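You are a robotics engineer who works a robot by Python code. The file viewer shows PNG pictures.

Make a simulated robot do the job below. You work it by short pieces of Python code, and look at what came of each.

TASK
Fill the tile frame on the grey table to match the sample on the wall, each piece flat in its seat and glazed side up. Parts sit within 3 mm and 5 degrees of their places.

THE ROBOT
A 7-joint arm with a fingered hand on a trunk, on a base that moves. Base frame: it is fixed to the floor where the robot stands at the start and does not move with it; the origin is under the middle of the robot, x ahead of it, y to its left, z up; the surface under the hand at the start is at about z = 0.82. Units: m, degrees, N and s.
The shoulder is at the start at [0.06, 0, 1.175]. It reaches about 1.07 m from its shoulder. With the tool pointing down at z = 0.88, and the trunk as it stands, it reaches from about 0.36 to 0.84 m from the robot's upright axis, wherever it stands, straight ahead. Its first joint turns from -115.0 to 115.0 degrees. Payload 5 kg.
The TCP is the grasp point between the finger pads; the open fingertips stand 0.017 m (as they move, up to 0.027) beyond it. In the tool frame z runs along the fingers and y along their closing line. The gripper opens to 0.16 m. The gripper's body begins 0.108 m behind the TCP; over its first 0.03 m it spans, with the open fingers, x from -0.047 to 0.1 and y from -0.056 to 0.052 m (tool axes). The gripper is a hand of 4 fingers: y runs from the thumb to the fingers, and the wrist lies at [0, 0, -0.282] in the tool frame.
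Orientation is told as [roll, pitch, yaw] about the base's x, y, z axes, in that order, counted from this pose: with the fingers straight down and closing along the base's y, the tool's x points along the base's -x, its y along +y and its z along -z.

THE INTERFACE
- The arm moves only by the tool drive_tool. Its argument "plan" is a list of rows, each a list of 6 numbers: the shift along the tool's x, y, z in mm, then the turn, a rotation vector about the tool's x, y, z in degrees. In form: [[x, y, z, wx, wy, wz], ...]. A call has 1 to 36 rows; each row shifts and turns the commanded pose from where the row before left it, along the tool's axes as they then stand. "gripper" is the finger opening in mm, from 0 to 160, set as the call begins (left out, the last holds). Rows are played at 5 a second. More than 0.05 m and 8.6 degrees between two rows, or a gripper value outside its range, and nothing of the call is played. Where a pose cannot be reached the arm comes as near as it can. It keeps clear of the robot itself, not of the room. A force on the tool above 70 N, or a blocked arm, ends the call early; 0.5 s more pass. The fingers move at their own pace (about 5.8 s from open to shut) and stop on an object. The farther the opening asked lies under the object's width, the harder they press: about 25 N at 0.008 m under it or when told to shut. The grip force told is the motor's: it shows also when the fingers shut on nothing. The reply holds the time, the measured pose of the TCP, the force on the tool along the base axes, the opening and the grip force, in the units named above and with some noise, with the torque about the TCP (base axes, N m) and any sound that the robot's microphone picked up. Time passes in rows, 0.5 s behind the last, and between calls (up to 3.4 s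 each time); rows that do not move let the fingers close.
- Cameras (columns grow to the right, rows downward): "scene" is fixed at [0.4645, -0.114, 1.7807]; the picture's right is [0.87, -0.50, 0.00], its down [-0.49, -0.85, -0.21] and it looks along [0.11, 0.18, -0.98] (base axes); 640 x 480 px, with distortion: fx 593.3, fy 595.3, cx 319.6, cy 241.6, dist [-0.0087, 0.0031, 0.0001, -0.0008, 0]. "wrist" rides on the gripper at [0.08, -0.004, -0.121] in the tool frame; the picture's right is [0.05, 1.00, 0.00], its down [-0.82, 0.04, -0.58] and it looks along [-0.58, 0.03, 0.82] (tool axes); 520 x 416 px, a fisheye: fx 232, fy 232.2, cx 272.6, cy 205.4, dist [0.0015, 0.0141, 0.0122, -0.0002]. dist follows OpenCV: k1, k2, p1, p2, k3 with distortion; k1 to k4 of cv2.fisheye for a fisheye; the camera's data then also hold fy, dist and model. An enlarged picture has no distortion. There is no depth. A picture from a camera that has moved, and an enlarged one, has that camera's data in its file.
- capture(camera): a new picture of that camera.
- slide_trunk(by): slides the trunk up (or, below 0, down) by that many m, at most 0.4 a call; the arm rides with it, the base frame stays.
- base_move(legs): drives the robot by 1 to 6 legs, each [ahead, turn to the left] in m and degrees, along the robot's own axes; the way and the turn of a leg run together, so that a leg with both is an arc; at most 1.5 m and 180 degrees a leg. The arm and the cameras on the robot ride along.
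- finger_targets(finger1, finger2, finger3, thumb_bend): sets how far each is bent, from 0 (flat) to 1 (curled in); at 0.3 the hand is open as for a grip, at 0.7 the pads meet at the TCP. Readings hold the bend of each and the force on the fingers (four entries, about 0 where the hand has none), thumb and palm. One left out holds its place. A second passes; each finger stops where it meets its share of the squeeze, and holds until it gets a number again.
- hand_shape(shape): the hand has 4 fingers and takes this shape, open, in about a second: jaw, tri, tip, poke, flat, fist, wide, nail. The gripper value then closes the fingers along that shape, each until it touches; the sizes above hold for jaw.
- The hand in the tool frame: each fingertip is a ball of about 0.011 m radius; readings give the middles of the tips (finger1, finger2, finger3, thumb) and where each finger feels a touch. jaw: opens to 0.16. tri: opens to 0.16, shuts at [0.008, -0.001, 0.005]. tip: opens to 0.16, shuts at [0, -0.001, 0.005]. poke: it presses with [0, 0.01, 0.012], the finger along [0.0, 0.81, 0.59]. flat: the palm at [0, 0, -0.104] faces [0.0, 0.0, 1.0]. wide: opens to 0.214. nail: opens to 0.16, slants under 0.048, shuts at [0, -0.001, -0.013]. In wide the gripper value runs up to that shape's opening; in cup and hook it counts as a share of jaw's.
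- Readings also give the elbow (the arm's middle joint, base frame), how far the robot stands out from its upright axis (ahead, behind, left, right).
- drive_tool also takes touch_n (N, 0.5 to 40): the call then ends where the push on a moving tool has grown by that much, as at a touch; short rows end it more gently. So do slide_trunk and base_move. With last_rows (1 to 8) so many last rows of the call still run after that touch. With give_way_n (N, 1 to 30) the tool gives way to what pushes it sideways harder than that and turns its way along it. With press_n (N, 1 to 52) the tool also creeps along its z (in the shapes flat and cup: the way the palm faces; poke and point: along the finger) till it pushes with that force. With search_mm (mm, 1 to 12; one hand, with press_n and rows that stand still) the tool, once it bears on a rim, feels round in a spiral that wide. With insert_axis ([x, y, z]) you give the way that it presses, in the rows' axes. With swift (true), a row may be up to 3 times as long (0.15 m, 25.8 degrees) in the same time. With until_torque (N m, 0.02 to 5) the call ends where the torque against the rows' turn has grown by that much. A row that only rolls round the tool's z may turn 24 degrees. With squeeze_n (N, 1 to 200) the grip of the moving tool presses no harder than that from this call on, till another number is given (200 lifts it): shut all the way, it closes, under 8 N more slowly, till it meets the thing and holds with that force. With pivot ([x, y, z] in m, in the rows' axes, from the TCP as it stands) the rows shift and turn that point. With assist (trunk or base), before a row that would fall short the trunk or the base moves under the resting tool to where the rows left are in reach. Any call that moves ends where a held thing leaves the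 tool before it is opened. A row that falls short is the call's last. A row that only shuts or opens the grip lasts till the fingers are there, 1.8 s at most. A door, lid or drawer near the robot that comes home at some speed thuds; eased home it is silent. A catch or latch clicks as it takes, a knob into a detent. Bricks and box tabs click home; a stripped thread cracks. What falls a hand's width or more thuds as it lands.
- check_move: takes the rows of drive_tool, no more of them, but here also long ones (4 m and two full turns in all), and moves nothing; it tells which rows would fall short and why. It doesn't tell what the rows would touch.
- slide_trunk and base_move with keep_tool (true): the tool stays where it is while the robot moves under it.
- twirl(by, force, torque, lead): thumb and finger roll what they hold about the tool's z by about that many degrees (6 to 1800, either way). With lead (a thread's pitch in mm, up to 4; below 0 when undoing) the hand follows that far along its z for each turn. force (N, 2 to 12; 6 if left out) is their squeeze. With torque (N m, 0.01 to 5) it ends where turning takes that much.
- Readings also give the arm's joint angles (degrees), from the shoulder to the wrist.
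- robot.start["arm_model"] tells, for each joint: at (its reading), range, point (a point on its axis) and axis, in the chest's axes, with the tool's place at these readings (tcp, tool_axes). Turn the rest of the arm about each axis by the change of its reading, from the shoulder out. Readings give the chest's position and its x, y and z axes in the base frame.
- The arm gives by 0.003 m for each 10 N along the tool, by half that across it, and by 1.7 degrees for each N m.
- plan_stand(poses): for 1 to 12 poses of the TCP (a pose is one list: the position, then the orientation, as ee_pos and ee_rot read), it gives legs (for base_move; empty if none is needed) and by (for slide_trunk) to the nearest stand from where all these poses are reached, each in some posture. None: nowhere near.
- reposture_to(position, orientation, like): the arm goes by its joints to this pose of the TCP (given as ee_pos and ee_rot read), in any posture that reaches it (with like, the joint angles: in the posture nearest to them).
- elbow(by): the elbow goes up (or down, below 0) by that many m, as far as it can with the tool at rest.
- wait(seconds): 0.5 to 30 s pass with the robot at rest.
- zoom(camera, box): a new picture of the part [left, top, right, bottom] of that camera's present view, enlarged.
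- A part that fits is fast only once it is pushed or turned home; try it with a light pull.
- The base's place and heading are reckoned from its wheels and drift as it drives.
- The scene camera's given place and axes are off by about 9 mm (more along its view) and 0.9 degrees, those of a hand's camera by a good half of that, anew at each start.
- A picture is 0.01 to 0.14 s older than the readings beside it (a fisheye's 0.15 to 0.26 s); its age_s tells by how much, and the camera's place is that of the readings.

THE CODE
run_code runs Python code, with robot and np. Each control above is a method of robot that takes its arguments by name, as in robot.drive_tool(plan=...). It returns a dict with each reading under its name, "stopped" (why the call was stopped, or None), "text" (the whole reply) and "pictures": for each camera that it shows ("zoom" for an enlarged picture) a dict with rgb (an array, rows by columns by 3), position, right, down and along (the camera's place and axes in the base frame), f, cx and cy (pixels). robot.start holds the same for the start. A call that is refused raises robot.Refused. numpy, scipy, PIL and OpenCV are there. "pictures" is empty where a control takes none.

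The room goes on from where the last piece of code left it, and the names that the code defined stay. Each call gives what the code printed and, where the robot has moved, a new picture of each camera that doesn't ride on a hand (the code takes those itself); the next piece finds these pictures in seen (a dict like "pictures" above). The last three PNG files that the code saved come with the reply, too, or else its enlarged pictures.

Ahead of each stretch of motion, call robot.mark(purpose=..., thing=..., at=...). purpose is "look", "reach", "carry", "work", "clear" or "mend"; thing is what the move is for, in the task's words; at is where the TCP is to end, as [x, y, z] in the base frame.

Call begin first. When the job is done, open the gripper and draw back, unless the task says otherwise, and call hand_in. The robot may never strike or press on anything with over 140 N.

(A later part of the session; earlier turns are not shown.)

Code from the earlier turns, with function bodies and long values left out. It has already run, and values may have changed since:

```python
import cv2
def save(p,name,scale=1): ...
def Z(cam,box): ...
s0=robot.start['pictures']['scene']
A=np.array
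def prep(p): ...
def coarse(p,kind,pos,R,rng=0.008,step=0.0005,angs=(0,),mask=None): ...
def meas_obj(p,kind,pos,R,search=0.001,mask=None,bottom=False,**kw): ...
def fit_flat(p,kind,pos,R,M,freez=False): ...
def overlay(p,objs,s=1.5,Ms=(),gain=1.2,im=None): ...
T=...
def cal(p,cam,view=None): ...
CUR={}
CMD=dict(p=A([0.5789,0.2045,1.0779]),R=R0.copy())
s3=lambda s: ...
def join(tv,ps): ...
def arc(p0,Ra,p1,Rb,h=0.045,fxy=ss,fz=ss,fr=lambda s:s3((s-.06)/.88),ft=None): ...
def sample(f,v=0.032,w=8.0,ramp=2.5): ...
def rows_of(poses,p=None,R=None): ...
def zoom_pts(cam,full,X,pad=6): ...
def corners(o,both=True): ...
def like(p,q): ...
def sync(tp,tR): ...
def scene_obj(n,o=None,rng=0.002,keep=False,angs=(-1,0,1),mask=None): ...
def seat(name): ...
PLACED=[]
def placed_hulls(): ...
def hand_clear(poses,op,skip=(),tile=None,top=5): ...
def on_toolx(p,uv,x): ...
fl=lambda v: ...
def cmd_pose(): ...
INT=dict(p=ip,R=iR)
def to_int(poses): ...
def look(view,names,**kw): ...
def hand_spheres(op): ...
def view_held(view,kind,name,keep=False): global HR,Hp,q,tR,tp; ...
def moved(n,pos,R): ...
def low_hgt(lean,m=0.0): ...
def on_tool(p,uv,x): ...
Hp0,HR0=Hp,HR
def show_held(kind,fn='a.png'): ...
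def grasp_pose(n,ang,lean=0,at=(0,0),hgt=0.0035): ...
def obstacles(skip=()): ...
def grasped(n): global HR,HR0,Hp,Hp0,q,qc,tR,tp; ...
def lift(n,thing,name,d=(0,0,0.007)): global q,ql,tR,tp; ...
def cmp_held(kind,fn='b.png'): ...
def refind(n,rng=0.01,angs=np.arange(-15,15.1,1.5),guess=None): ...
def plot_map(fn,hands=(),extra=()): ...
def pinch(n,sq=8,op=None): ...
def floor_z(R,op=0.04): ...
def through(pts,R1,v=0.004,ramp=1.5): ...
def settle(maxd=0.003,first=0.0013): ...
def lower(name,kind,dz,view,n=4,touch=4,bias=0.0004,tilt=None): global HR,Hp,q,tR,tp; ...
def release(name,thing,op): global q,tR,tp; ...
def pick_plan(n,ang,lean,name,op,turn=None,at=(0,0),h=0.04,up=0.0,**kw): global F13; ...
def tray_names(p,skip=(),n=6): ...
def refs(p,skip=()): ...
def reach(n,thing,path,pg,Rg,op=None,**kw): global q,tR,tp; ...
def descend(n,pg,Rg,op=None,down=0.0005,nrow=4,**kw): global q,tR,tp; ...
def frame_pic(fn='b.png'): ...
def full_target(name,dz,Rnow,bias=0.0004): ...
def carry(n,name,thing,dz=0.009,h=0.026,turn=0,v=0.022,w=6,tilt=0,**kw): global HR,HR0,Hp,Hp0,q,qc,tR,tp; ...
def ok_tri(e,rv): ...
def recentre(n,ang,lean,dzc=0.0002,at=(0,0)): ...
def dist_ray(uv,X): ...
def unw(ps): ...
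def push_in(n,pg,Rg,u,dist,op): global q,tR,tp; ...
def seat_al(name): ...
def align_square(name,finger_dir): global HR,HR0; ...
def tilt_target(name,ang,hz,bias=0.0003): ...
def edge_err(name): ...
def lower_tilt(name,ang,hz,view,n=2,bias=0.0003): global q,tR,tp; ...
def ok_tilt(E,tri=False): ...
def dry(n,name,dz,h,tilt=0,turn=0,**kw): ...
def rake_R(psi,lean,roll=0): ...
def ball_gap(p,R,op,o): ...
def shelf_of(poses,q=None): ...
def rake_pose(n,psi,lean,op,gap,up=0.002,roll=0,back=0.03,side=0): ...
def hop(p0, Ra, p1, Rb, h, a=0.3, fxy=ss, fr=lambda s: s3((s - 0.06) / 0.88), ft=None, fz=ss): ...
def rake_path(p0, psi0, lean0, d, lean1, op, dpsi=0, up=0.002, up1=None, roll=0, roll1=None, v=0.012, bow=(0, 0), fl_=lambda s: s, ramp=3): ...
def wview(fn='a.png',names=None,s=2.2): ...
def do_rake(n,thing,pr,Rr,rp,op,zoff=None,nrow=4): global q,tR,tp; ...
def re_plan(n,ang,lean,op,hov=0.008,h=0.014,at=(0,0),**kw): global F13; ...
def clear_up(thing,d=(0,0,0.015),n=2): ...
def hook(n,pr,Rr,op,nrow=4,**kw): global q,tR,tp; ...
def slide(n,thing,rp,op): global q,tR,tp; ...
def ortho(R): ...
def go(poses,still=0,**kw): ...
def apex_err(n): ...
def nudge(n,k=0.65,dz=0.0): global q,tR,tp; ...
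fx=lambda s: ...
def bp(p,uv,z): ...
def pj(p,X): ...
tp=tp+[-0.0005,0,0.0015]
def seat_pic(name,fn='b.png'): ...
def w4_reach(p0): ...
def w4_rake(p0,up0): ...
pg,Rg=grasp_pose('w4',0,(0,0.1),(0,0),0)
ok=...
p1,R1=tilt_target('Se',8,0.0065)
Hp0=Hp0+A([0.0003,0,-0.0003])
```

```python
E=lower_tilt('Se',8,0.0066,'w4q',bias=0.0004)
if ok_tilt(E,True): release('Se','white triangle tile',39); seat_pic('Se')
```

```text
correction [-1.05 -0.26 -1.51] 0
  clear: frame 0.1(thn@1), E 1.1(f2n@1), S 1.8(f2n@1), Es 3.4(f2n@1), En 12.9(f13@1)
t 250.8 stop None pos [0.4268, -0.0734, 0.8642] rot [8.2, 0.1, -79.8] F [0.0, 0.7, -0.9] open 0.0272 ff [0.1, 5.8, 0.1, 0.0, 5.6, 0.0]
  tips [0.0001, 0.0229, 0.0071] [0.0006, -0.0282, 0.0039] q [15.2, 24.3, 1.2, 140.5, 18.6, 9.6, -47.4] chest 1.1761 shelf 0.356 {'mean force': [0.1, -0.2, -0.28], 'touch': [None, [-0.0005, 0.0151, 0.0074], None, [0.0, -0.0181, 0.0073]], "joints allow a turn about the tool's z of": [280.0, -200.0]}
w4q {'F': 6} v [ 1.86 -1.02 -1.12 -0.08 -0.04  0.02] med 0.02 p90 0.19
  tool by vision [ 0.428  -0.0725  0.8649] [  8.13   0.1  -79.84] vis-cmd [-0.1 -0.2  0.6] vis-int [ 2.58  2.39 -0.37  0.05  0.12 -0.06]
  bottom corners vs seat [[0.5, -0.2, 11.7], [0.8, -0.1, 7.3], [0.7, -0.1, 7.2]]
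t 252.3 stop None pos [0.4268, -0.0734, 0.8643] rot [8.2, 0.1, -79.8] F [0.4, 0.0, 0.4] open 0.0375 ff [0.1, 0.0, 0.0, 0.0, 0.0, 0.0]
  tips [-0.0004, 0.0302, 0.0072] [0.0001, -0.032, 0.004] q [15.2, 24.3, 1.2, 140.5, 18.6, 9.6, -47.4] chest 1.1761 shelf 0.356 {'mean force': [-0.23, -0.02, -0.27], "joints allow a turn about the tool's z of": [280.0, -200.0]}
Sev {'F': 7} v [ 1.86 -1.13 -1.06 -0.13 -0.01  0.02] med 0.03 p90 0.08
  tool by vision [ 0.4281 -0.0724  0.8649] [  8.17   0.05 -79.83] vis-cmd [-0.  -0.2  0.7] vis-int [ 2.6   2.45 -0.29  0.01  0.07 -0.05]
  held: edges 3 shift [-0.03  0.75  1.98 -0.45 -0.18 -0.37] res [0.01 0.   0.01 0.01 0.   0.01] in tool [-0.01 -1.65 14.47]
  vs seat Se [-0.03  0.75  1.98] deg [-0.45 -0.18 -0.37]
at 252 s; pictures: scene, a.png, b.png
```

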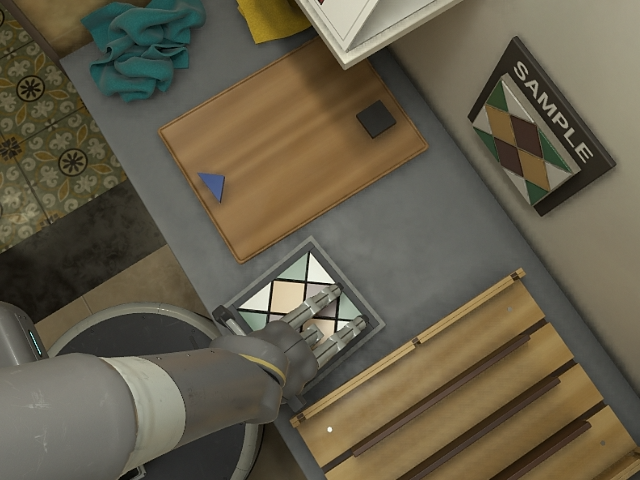

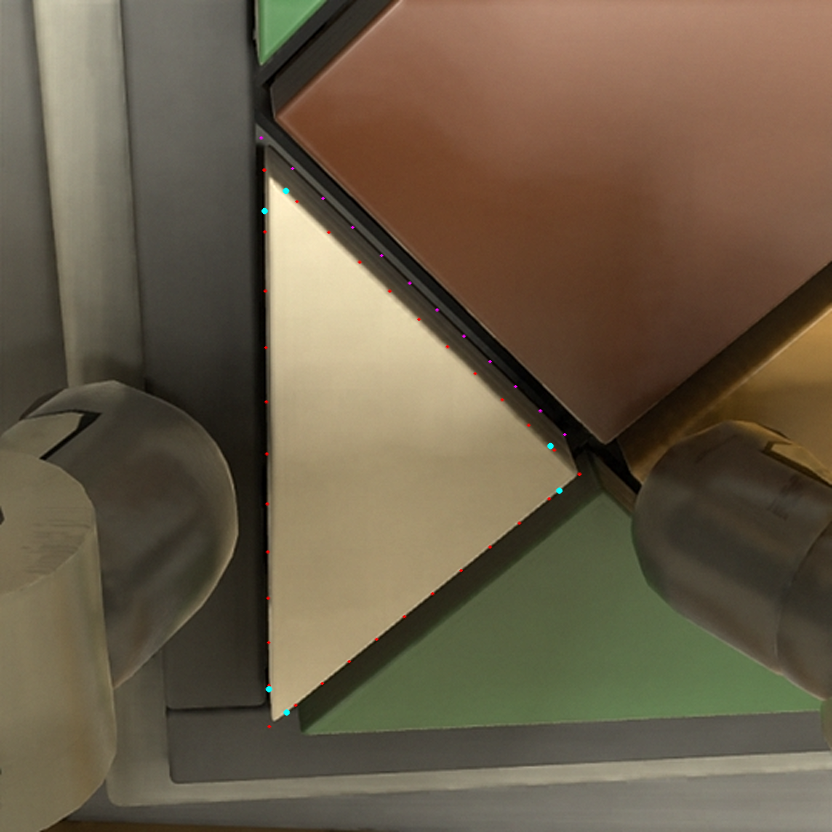

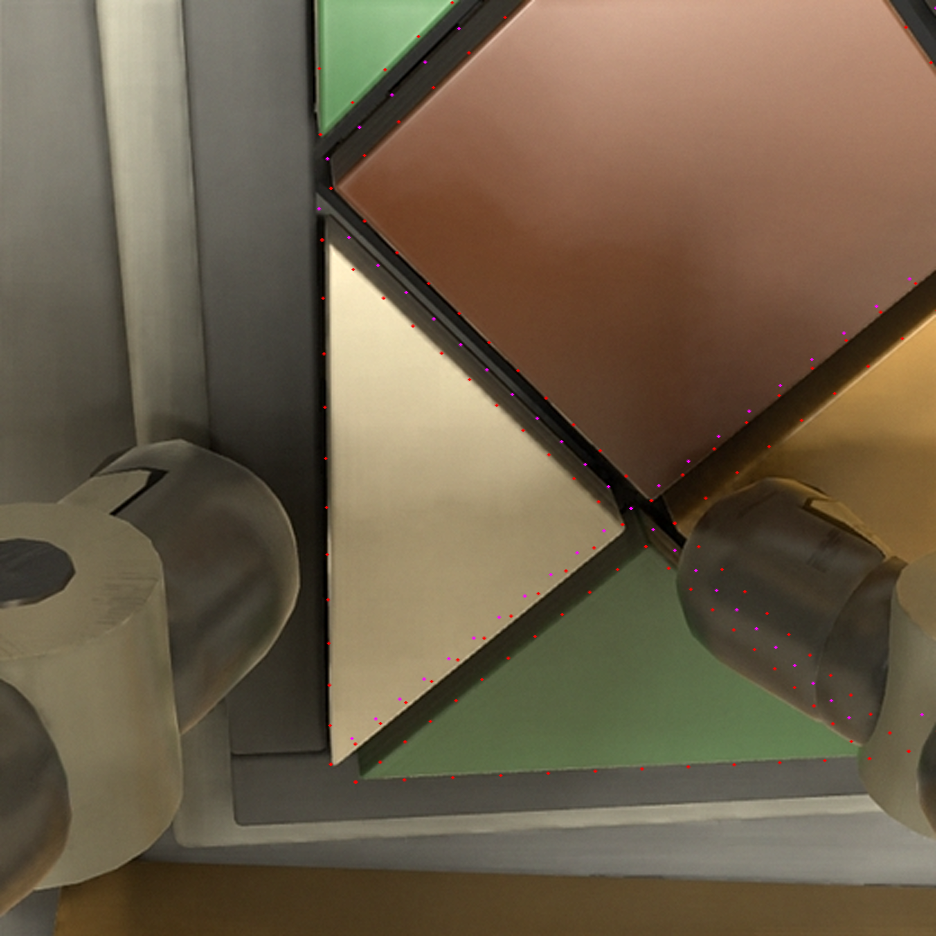

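```python
F13=(0.124,-0.0135); sync(tp,INT['R']); p1=A([0.46,0.14,0.975]); R1=join(np.zeros(3),-80)
path=sample(arc(CMD['p'],CMD['R'],p1,R1,h=0.022,fxy=lambda s:s3((s-.1)/.9),fz=lambda s:1-(1-s)**2),v=0.028); c,qq=shelf_of(path); print(c.min(),qq.round(0)); hand_clear(path,0.05,top=6)
txt=robot.check_move(plan=rows_of(path))['text']; print(txt); assert txt.startswith('every row is in reach') and c.min()>0.1
robot.mark(purpose='clear',thing='tile frame',at=fl(p1)); r=go(path,still=3,gripper=110); assert not r['stopped']
q,tp,tR=look('end',['F'],keep=False,extra=placed_hulls()); frame_pic()
for n in PLACED:
    ps,Rs,pc,M=scene_obj(n,('T' if len(n)==2 else 'S',*seat(n)))
pw=like(zoom_pts('wrist',q,corners(T['F']),pad=4),q); save(overlay(pw,[('T' if len(n)==2 else 'S',*seat(n)) for n in PLACED],2.0,gain=1.2),'a.png')
save(cv2.resize(np.ascontiguousarray(Z('scene',[420,20,640,230])['rgb']),None,fx=1.6,fy=1.6),'c.png')
```

```text
0.19 [-25.  16.  -6. 125.  -9.  45.  -5.]
  clear: E 8.1(f2n@0), frame 8.2(th@0), Se 11.6(th@0), S 12.2(f2n@0), Es 13.3(f2n@0), N 35.6(f2n2@0)
every row is in reach
fingertips at the last pose, as now bent (base frame): [[0.574, 0.189, 0.989], [0.487, 0.143, 0.968], [0.582, 0.129, 0.987], [0.426, 0.132, 0.971]]
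t 255.7 stop None pos [0.4598, 0.1387, 0.9748] rot [0.1, 0.2, -80.1] F [0.5, -0.2, 0.3] open 0.1075 ff [0.0, 0.1, 0.0, 0.0, 0.0, 0.0]
  tips [0.0003, 0.0651, 0.0058] [0.0, -0.0673, 0.0038] q [-25.1, 15.8, -6.5, 125.2, -8.9, 45.4, -5.0] chest 1.1753 shelf 0.191 {'mean force': [0.01, 0.12, -0.13], "joints allow a turn about the tool's z of": [290.0, -210.0]}
end {'F': 6} v [-0.04  0.19  0.4  -0.03 -0.03  0.11] med 0.01 p90 0.02
  tool by vision [0.4592 0.14   0.9745] [  0.16   0.14 -80.31] vis-cmd [-0.8 -0.  -0.5] vis-int [ 1.78  2.43 -0.79  0.16 -0.13 -0.31]
  scene Ws 3 d mm [ 0.45 -0.19  0.  ] dyaw -0.34
  scene Es 2 d mm [ 0.12 -0.09  0.  ] dyaw 0.03
  scene S 4 d mm [-0.04 -0.37  0.  ] dyaw -0.35
  scene Sw 2 d mm [-0.64 -0.71  0.  ] dyaw 0.01
  scene Nw 3 d mm [-0.76 -0.28  0.  ] dyaw -0.18
  scene Ne 3 d mm [-0.41 -1.4   0.  ] dyaw 0.21
  scene W 4 d mm [-0.03 -0.8   0.  ] dyaw 0.04
  scene N 4 d mm [0.07 0.22 0.  ] dyaw 0.01
  scene E 4 d mm [-0.24 -0.3   0.  ] dyaw 0.87
  scene En 3 d mm [ 0.45 -0.05  0.  ] dyaw 0.48
  scene Wn 3 d mm [ 1.04 -0.54  0.  ] dyaw 0.15
  scene Se 3 d mm [ 0.28 -0.64  0.  ] dyaw -0.36
at 256 s; pictures: scene, b.png, a.png, c.png
```

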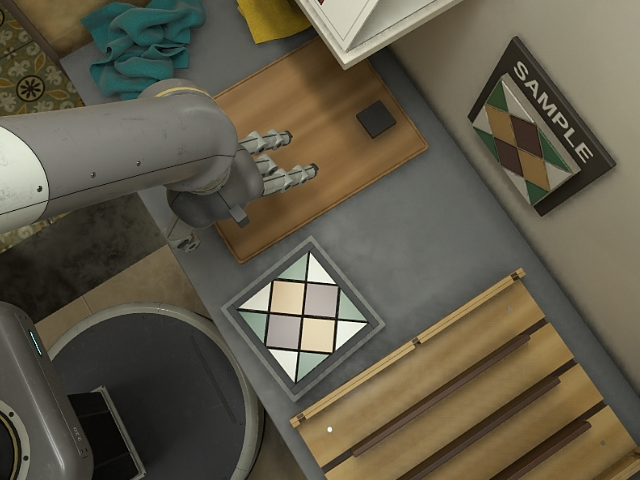

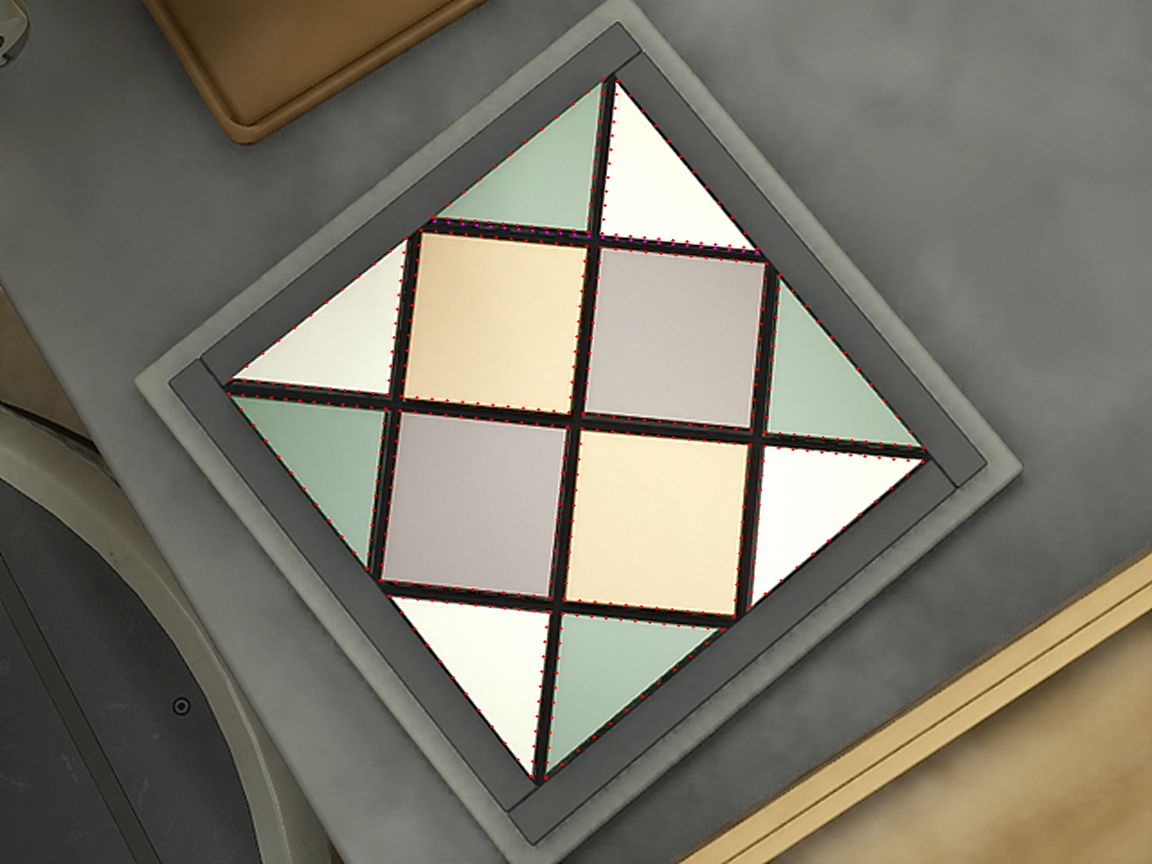

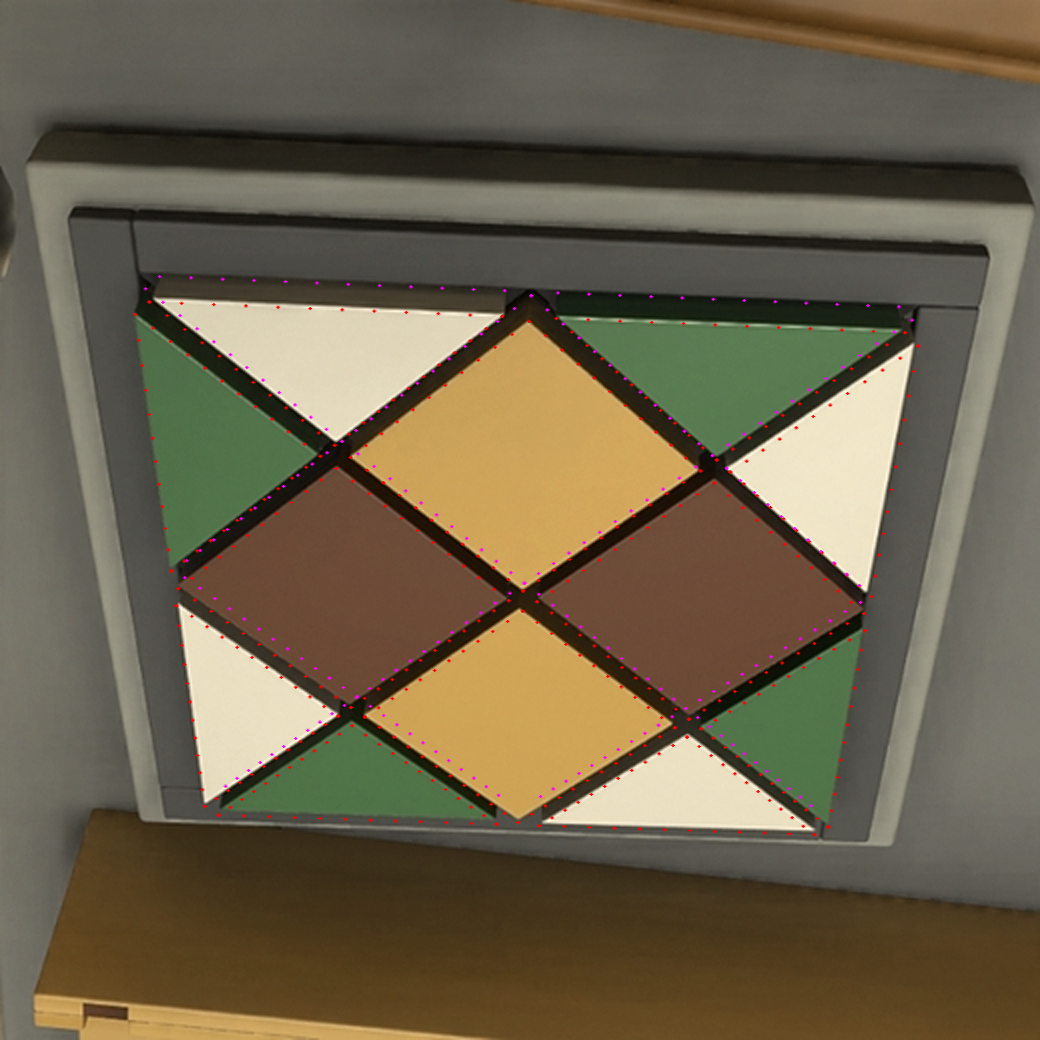

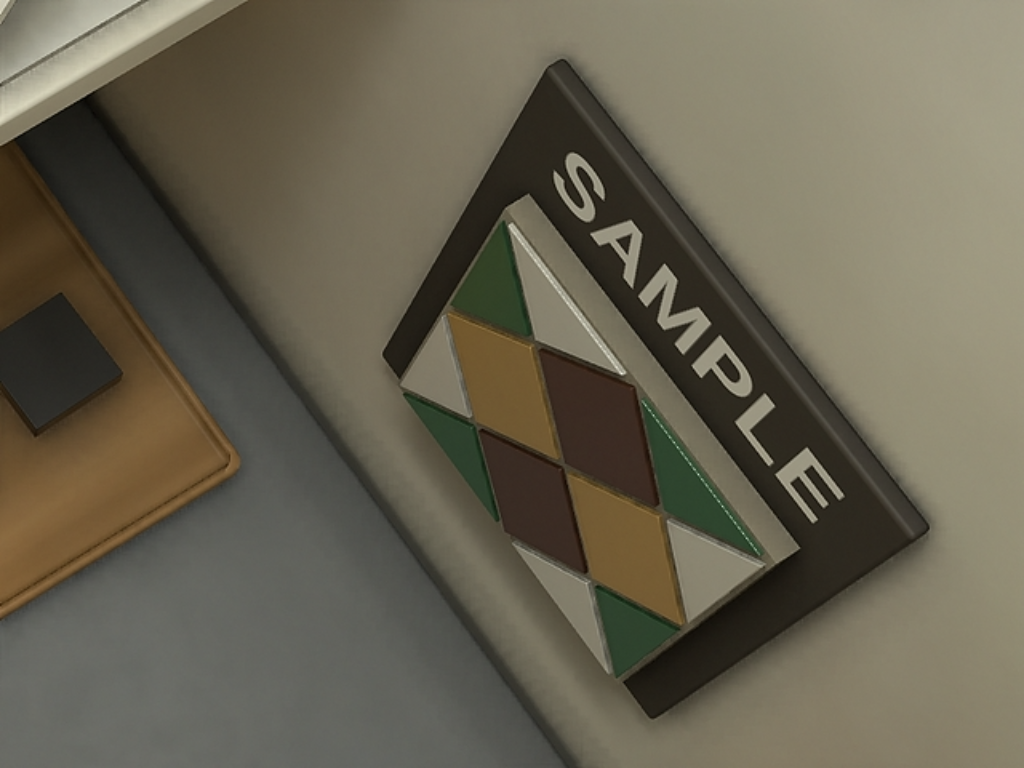

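```python
def obs_(cam,pq,o):
    k,pos,R=o
    if cam=='scene': p=zoom_pts('scene',pq,corners(o),pad=12); prep(p); p=cal(p,'scene')
    else: p=like(zoom_pts('wrist',pq,corners(o),pad=14),pq)
    ps,Rs=coarse(p,k,pos,R,rng=0.0016,step=0.0004,angs=(-1,0,1))
    for sr in (0.0009,0.0006):
        M=meas_obj(p,k,ps,Rs,sr,thr=0.06); ps,Rs,res=fit_flat(p,k,ps,Rs,M)
    return p,ps,Rs,len(M)
for n in PLACED:
    o=('T' if len(n)==2 else 'S',*seat(n))
    try:
        a=obs_('scene',cal(s0,'scene'),o); b=obs_('wrist',q,o); hs=[]
        for Xa,Xb in zip(corners((o[0],a[1],a[2]),False),corners((o[0],b[1],b[2]),False)):
            da=(A(a[0]['position'])-Xa); da/=da[2]; db=(A(b[0]['position'])-Xb); db/=db[2]; e=(da-db)[:2]; hs.append((Xb-Xa)[:2]@e/(e@e)*1000)
        print(n,a[3],b[3],'top height vs seat mm',np.round(hs,1))
    except Exception as e: print(n,'fail',e)
scene_obj('black'); wview('a.png')
save(cv2.resize(np.ascontiguousarray(pw['rgb']),None,fx=2,fy=2),'b.png')
save(np.hstack([s0['rgb'],robot.capture(camera='scene')['pictures']['scene']['rgb']]),'c.png')
```

```text
Ws 3 3 top height vs seat mm [-1.  -1.1 -1. ]
Es 2 1 top height vs seat mm [-0.4 -0.4 -0.3]
S 4 2 top height vs seat mm [0.9 0.8 0.7 0.7]
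Sw 3 3 top height vs seat mm [-1.  -1.1 -0.9]
Nw 3 3 top height vs seat mm [-0.9 -0.8 -1. ]
Ne 3 3 top height vs seat mm [-1.5 -1.4 -1.6]
W 4 4 top height vs seat mm [-1.  -0.9 -0.8 -0.9]
N 4 4 top height vs seat mm [-1.  -0.9 -0.8 -0.9]
E 4 4 top height vs seat mm [-1.1 -1.1 -0.9 -0.9]
En 3 3 top height vs seat mm [-1.1 -1.  -1. ]
Wn 3 3 top height vs seat mm [-1.4 -1.6 -1.4]
Se 3 3 top height vs seat mm [-1.  -1.1 -0.9]
  scene black 4 d mm [0.21 0.08 0.  ] dyaw 0.01
at 256 s; pictures: a.png, b.png, c.png
```

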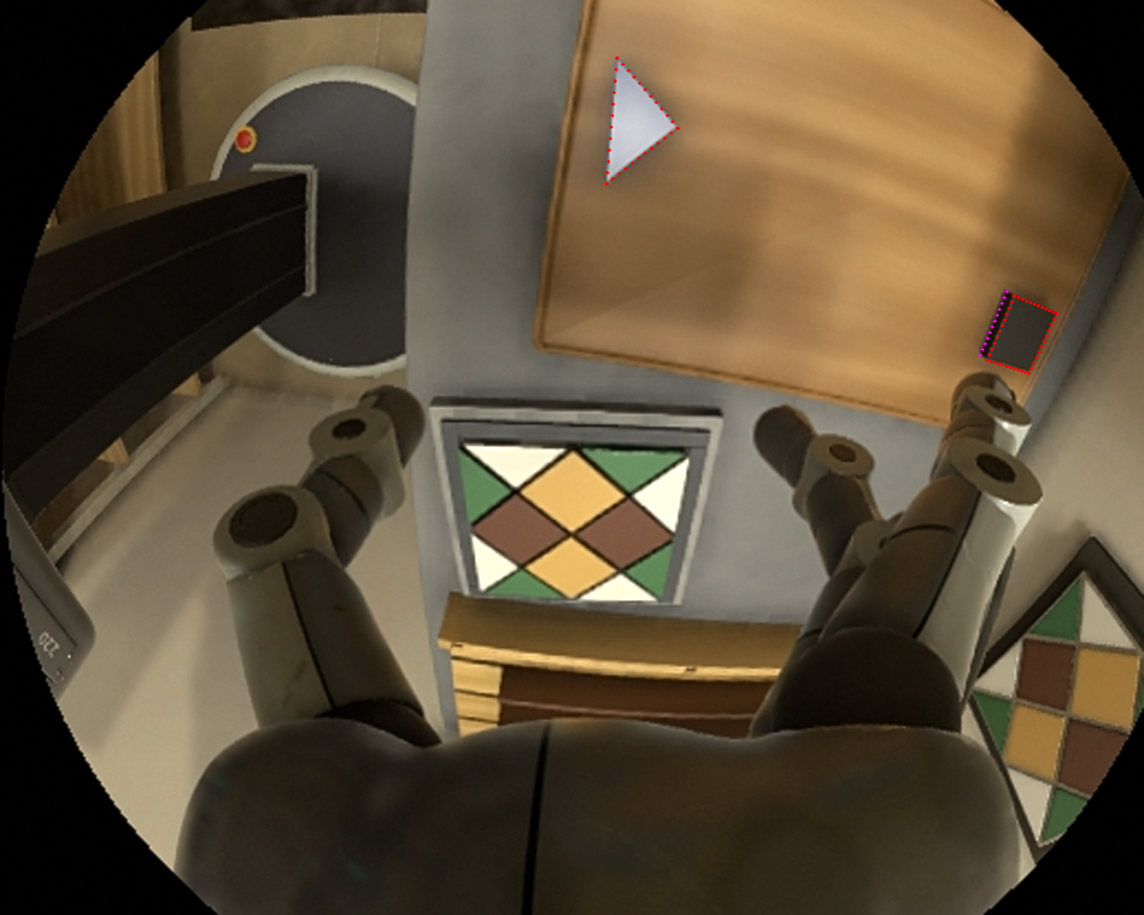

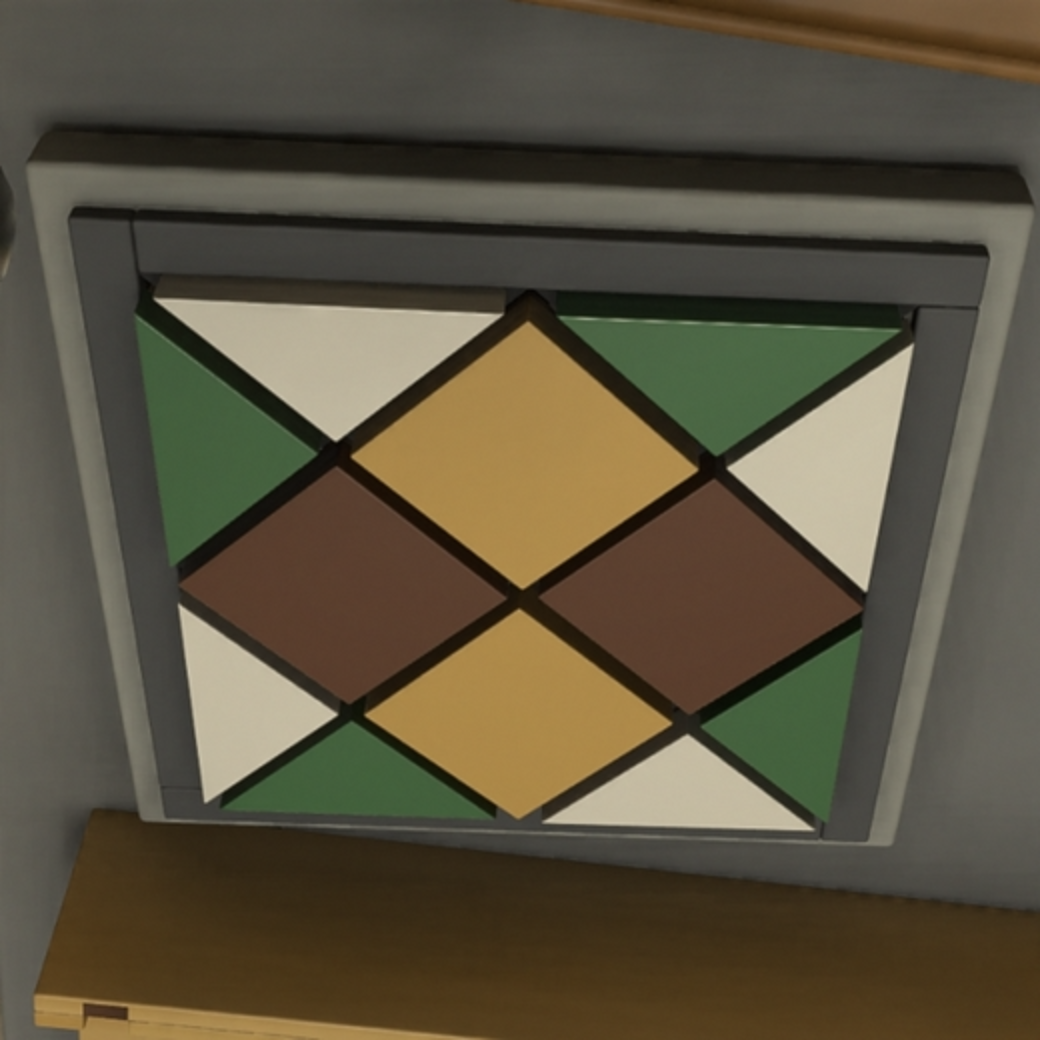

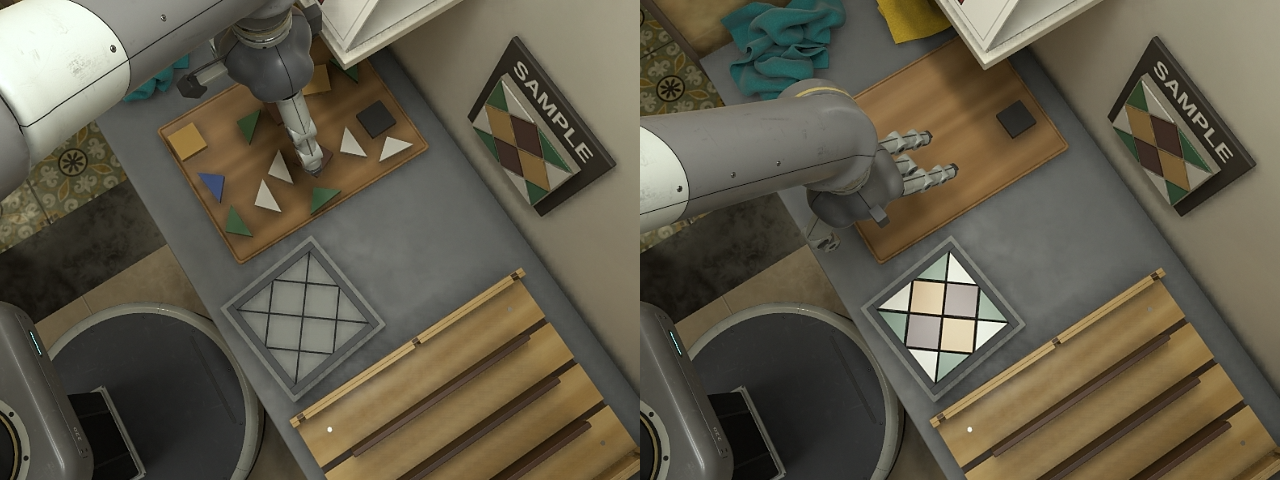

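```python
ims=[]
for n in ('S','Es'):
    k='T' if len(n)==2 else 'S'; a=obs_('scene',cal(s0,'scene'),(k,*seat(n))); o=(k,a[1]-[0,0,0.001],a[2])
    p=like(zoom_pts('wrist',q,corners(o),pad=8),q); prep(p); M=meas_obj(p,k,o[1],o[2],0.001,thr=0.04); ps,Rs,res=fit_flat(p,k,o[1],o[2],M)
    print(n,len(M),'shift from the level of the others, mm',((ps-o[1])*1000).round(2),np.round(res,2)); ims.append(overlay(p,[o],1.4,gain=1.5))
save(np.hstack(ims),'a.png')
```

```text
S 4 shift from the level of the others, mm [-0.08  0.03  0.  ] [0.07 0.07 0.11 0.11 0.06 0.09 0.11 0.08]
Es 3 shift from the level of the others, mm [-0.2   0.48  0.  ] [0.05 0.04 0.09 0.09 0.04 0.06]
at 256 s; pictures: a.png
```

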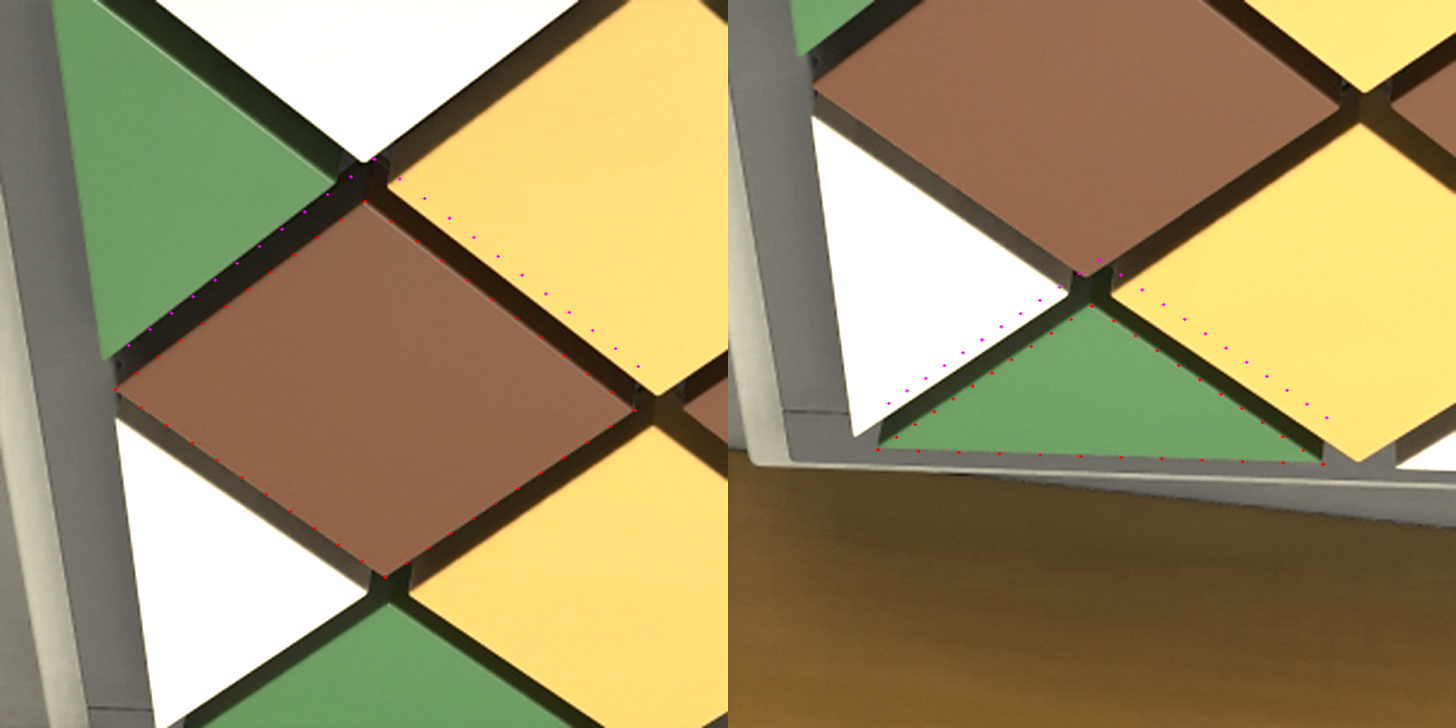

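Request:
hand_in()

```text
Handed in.
```

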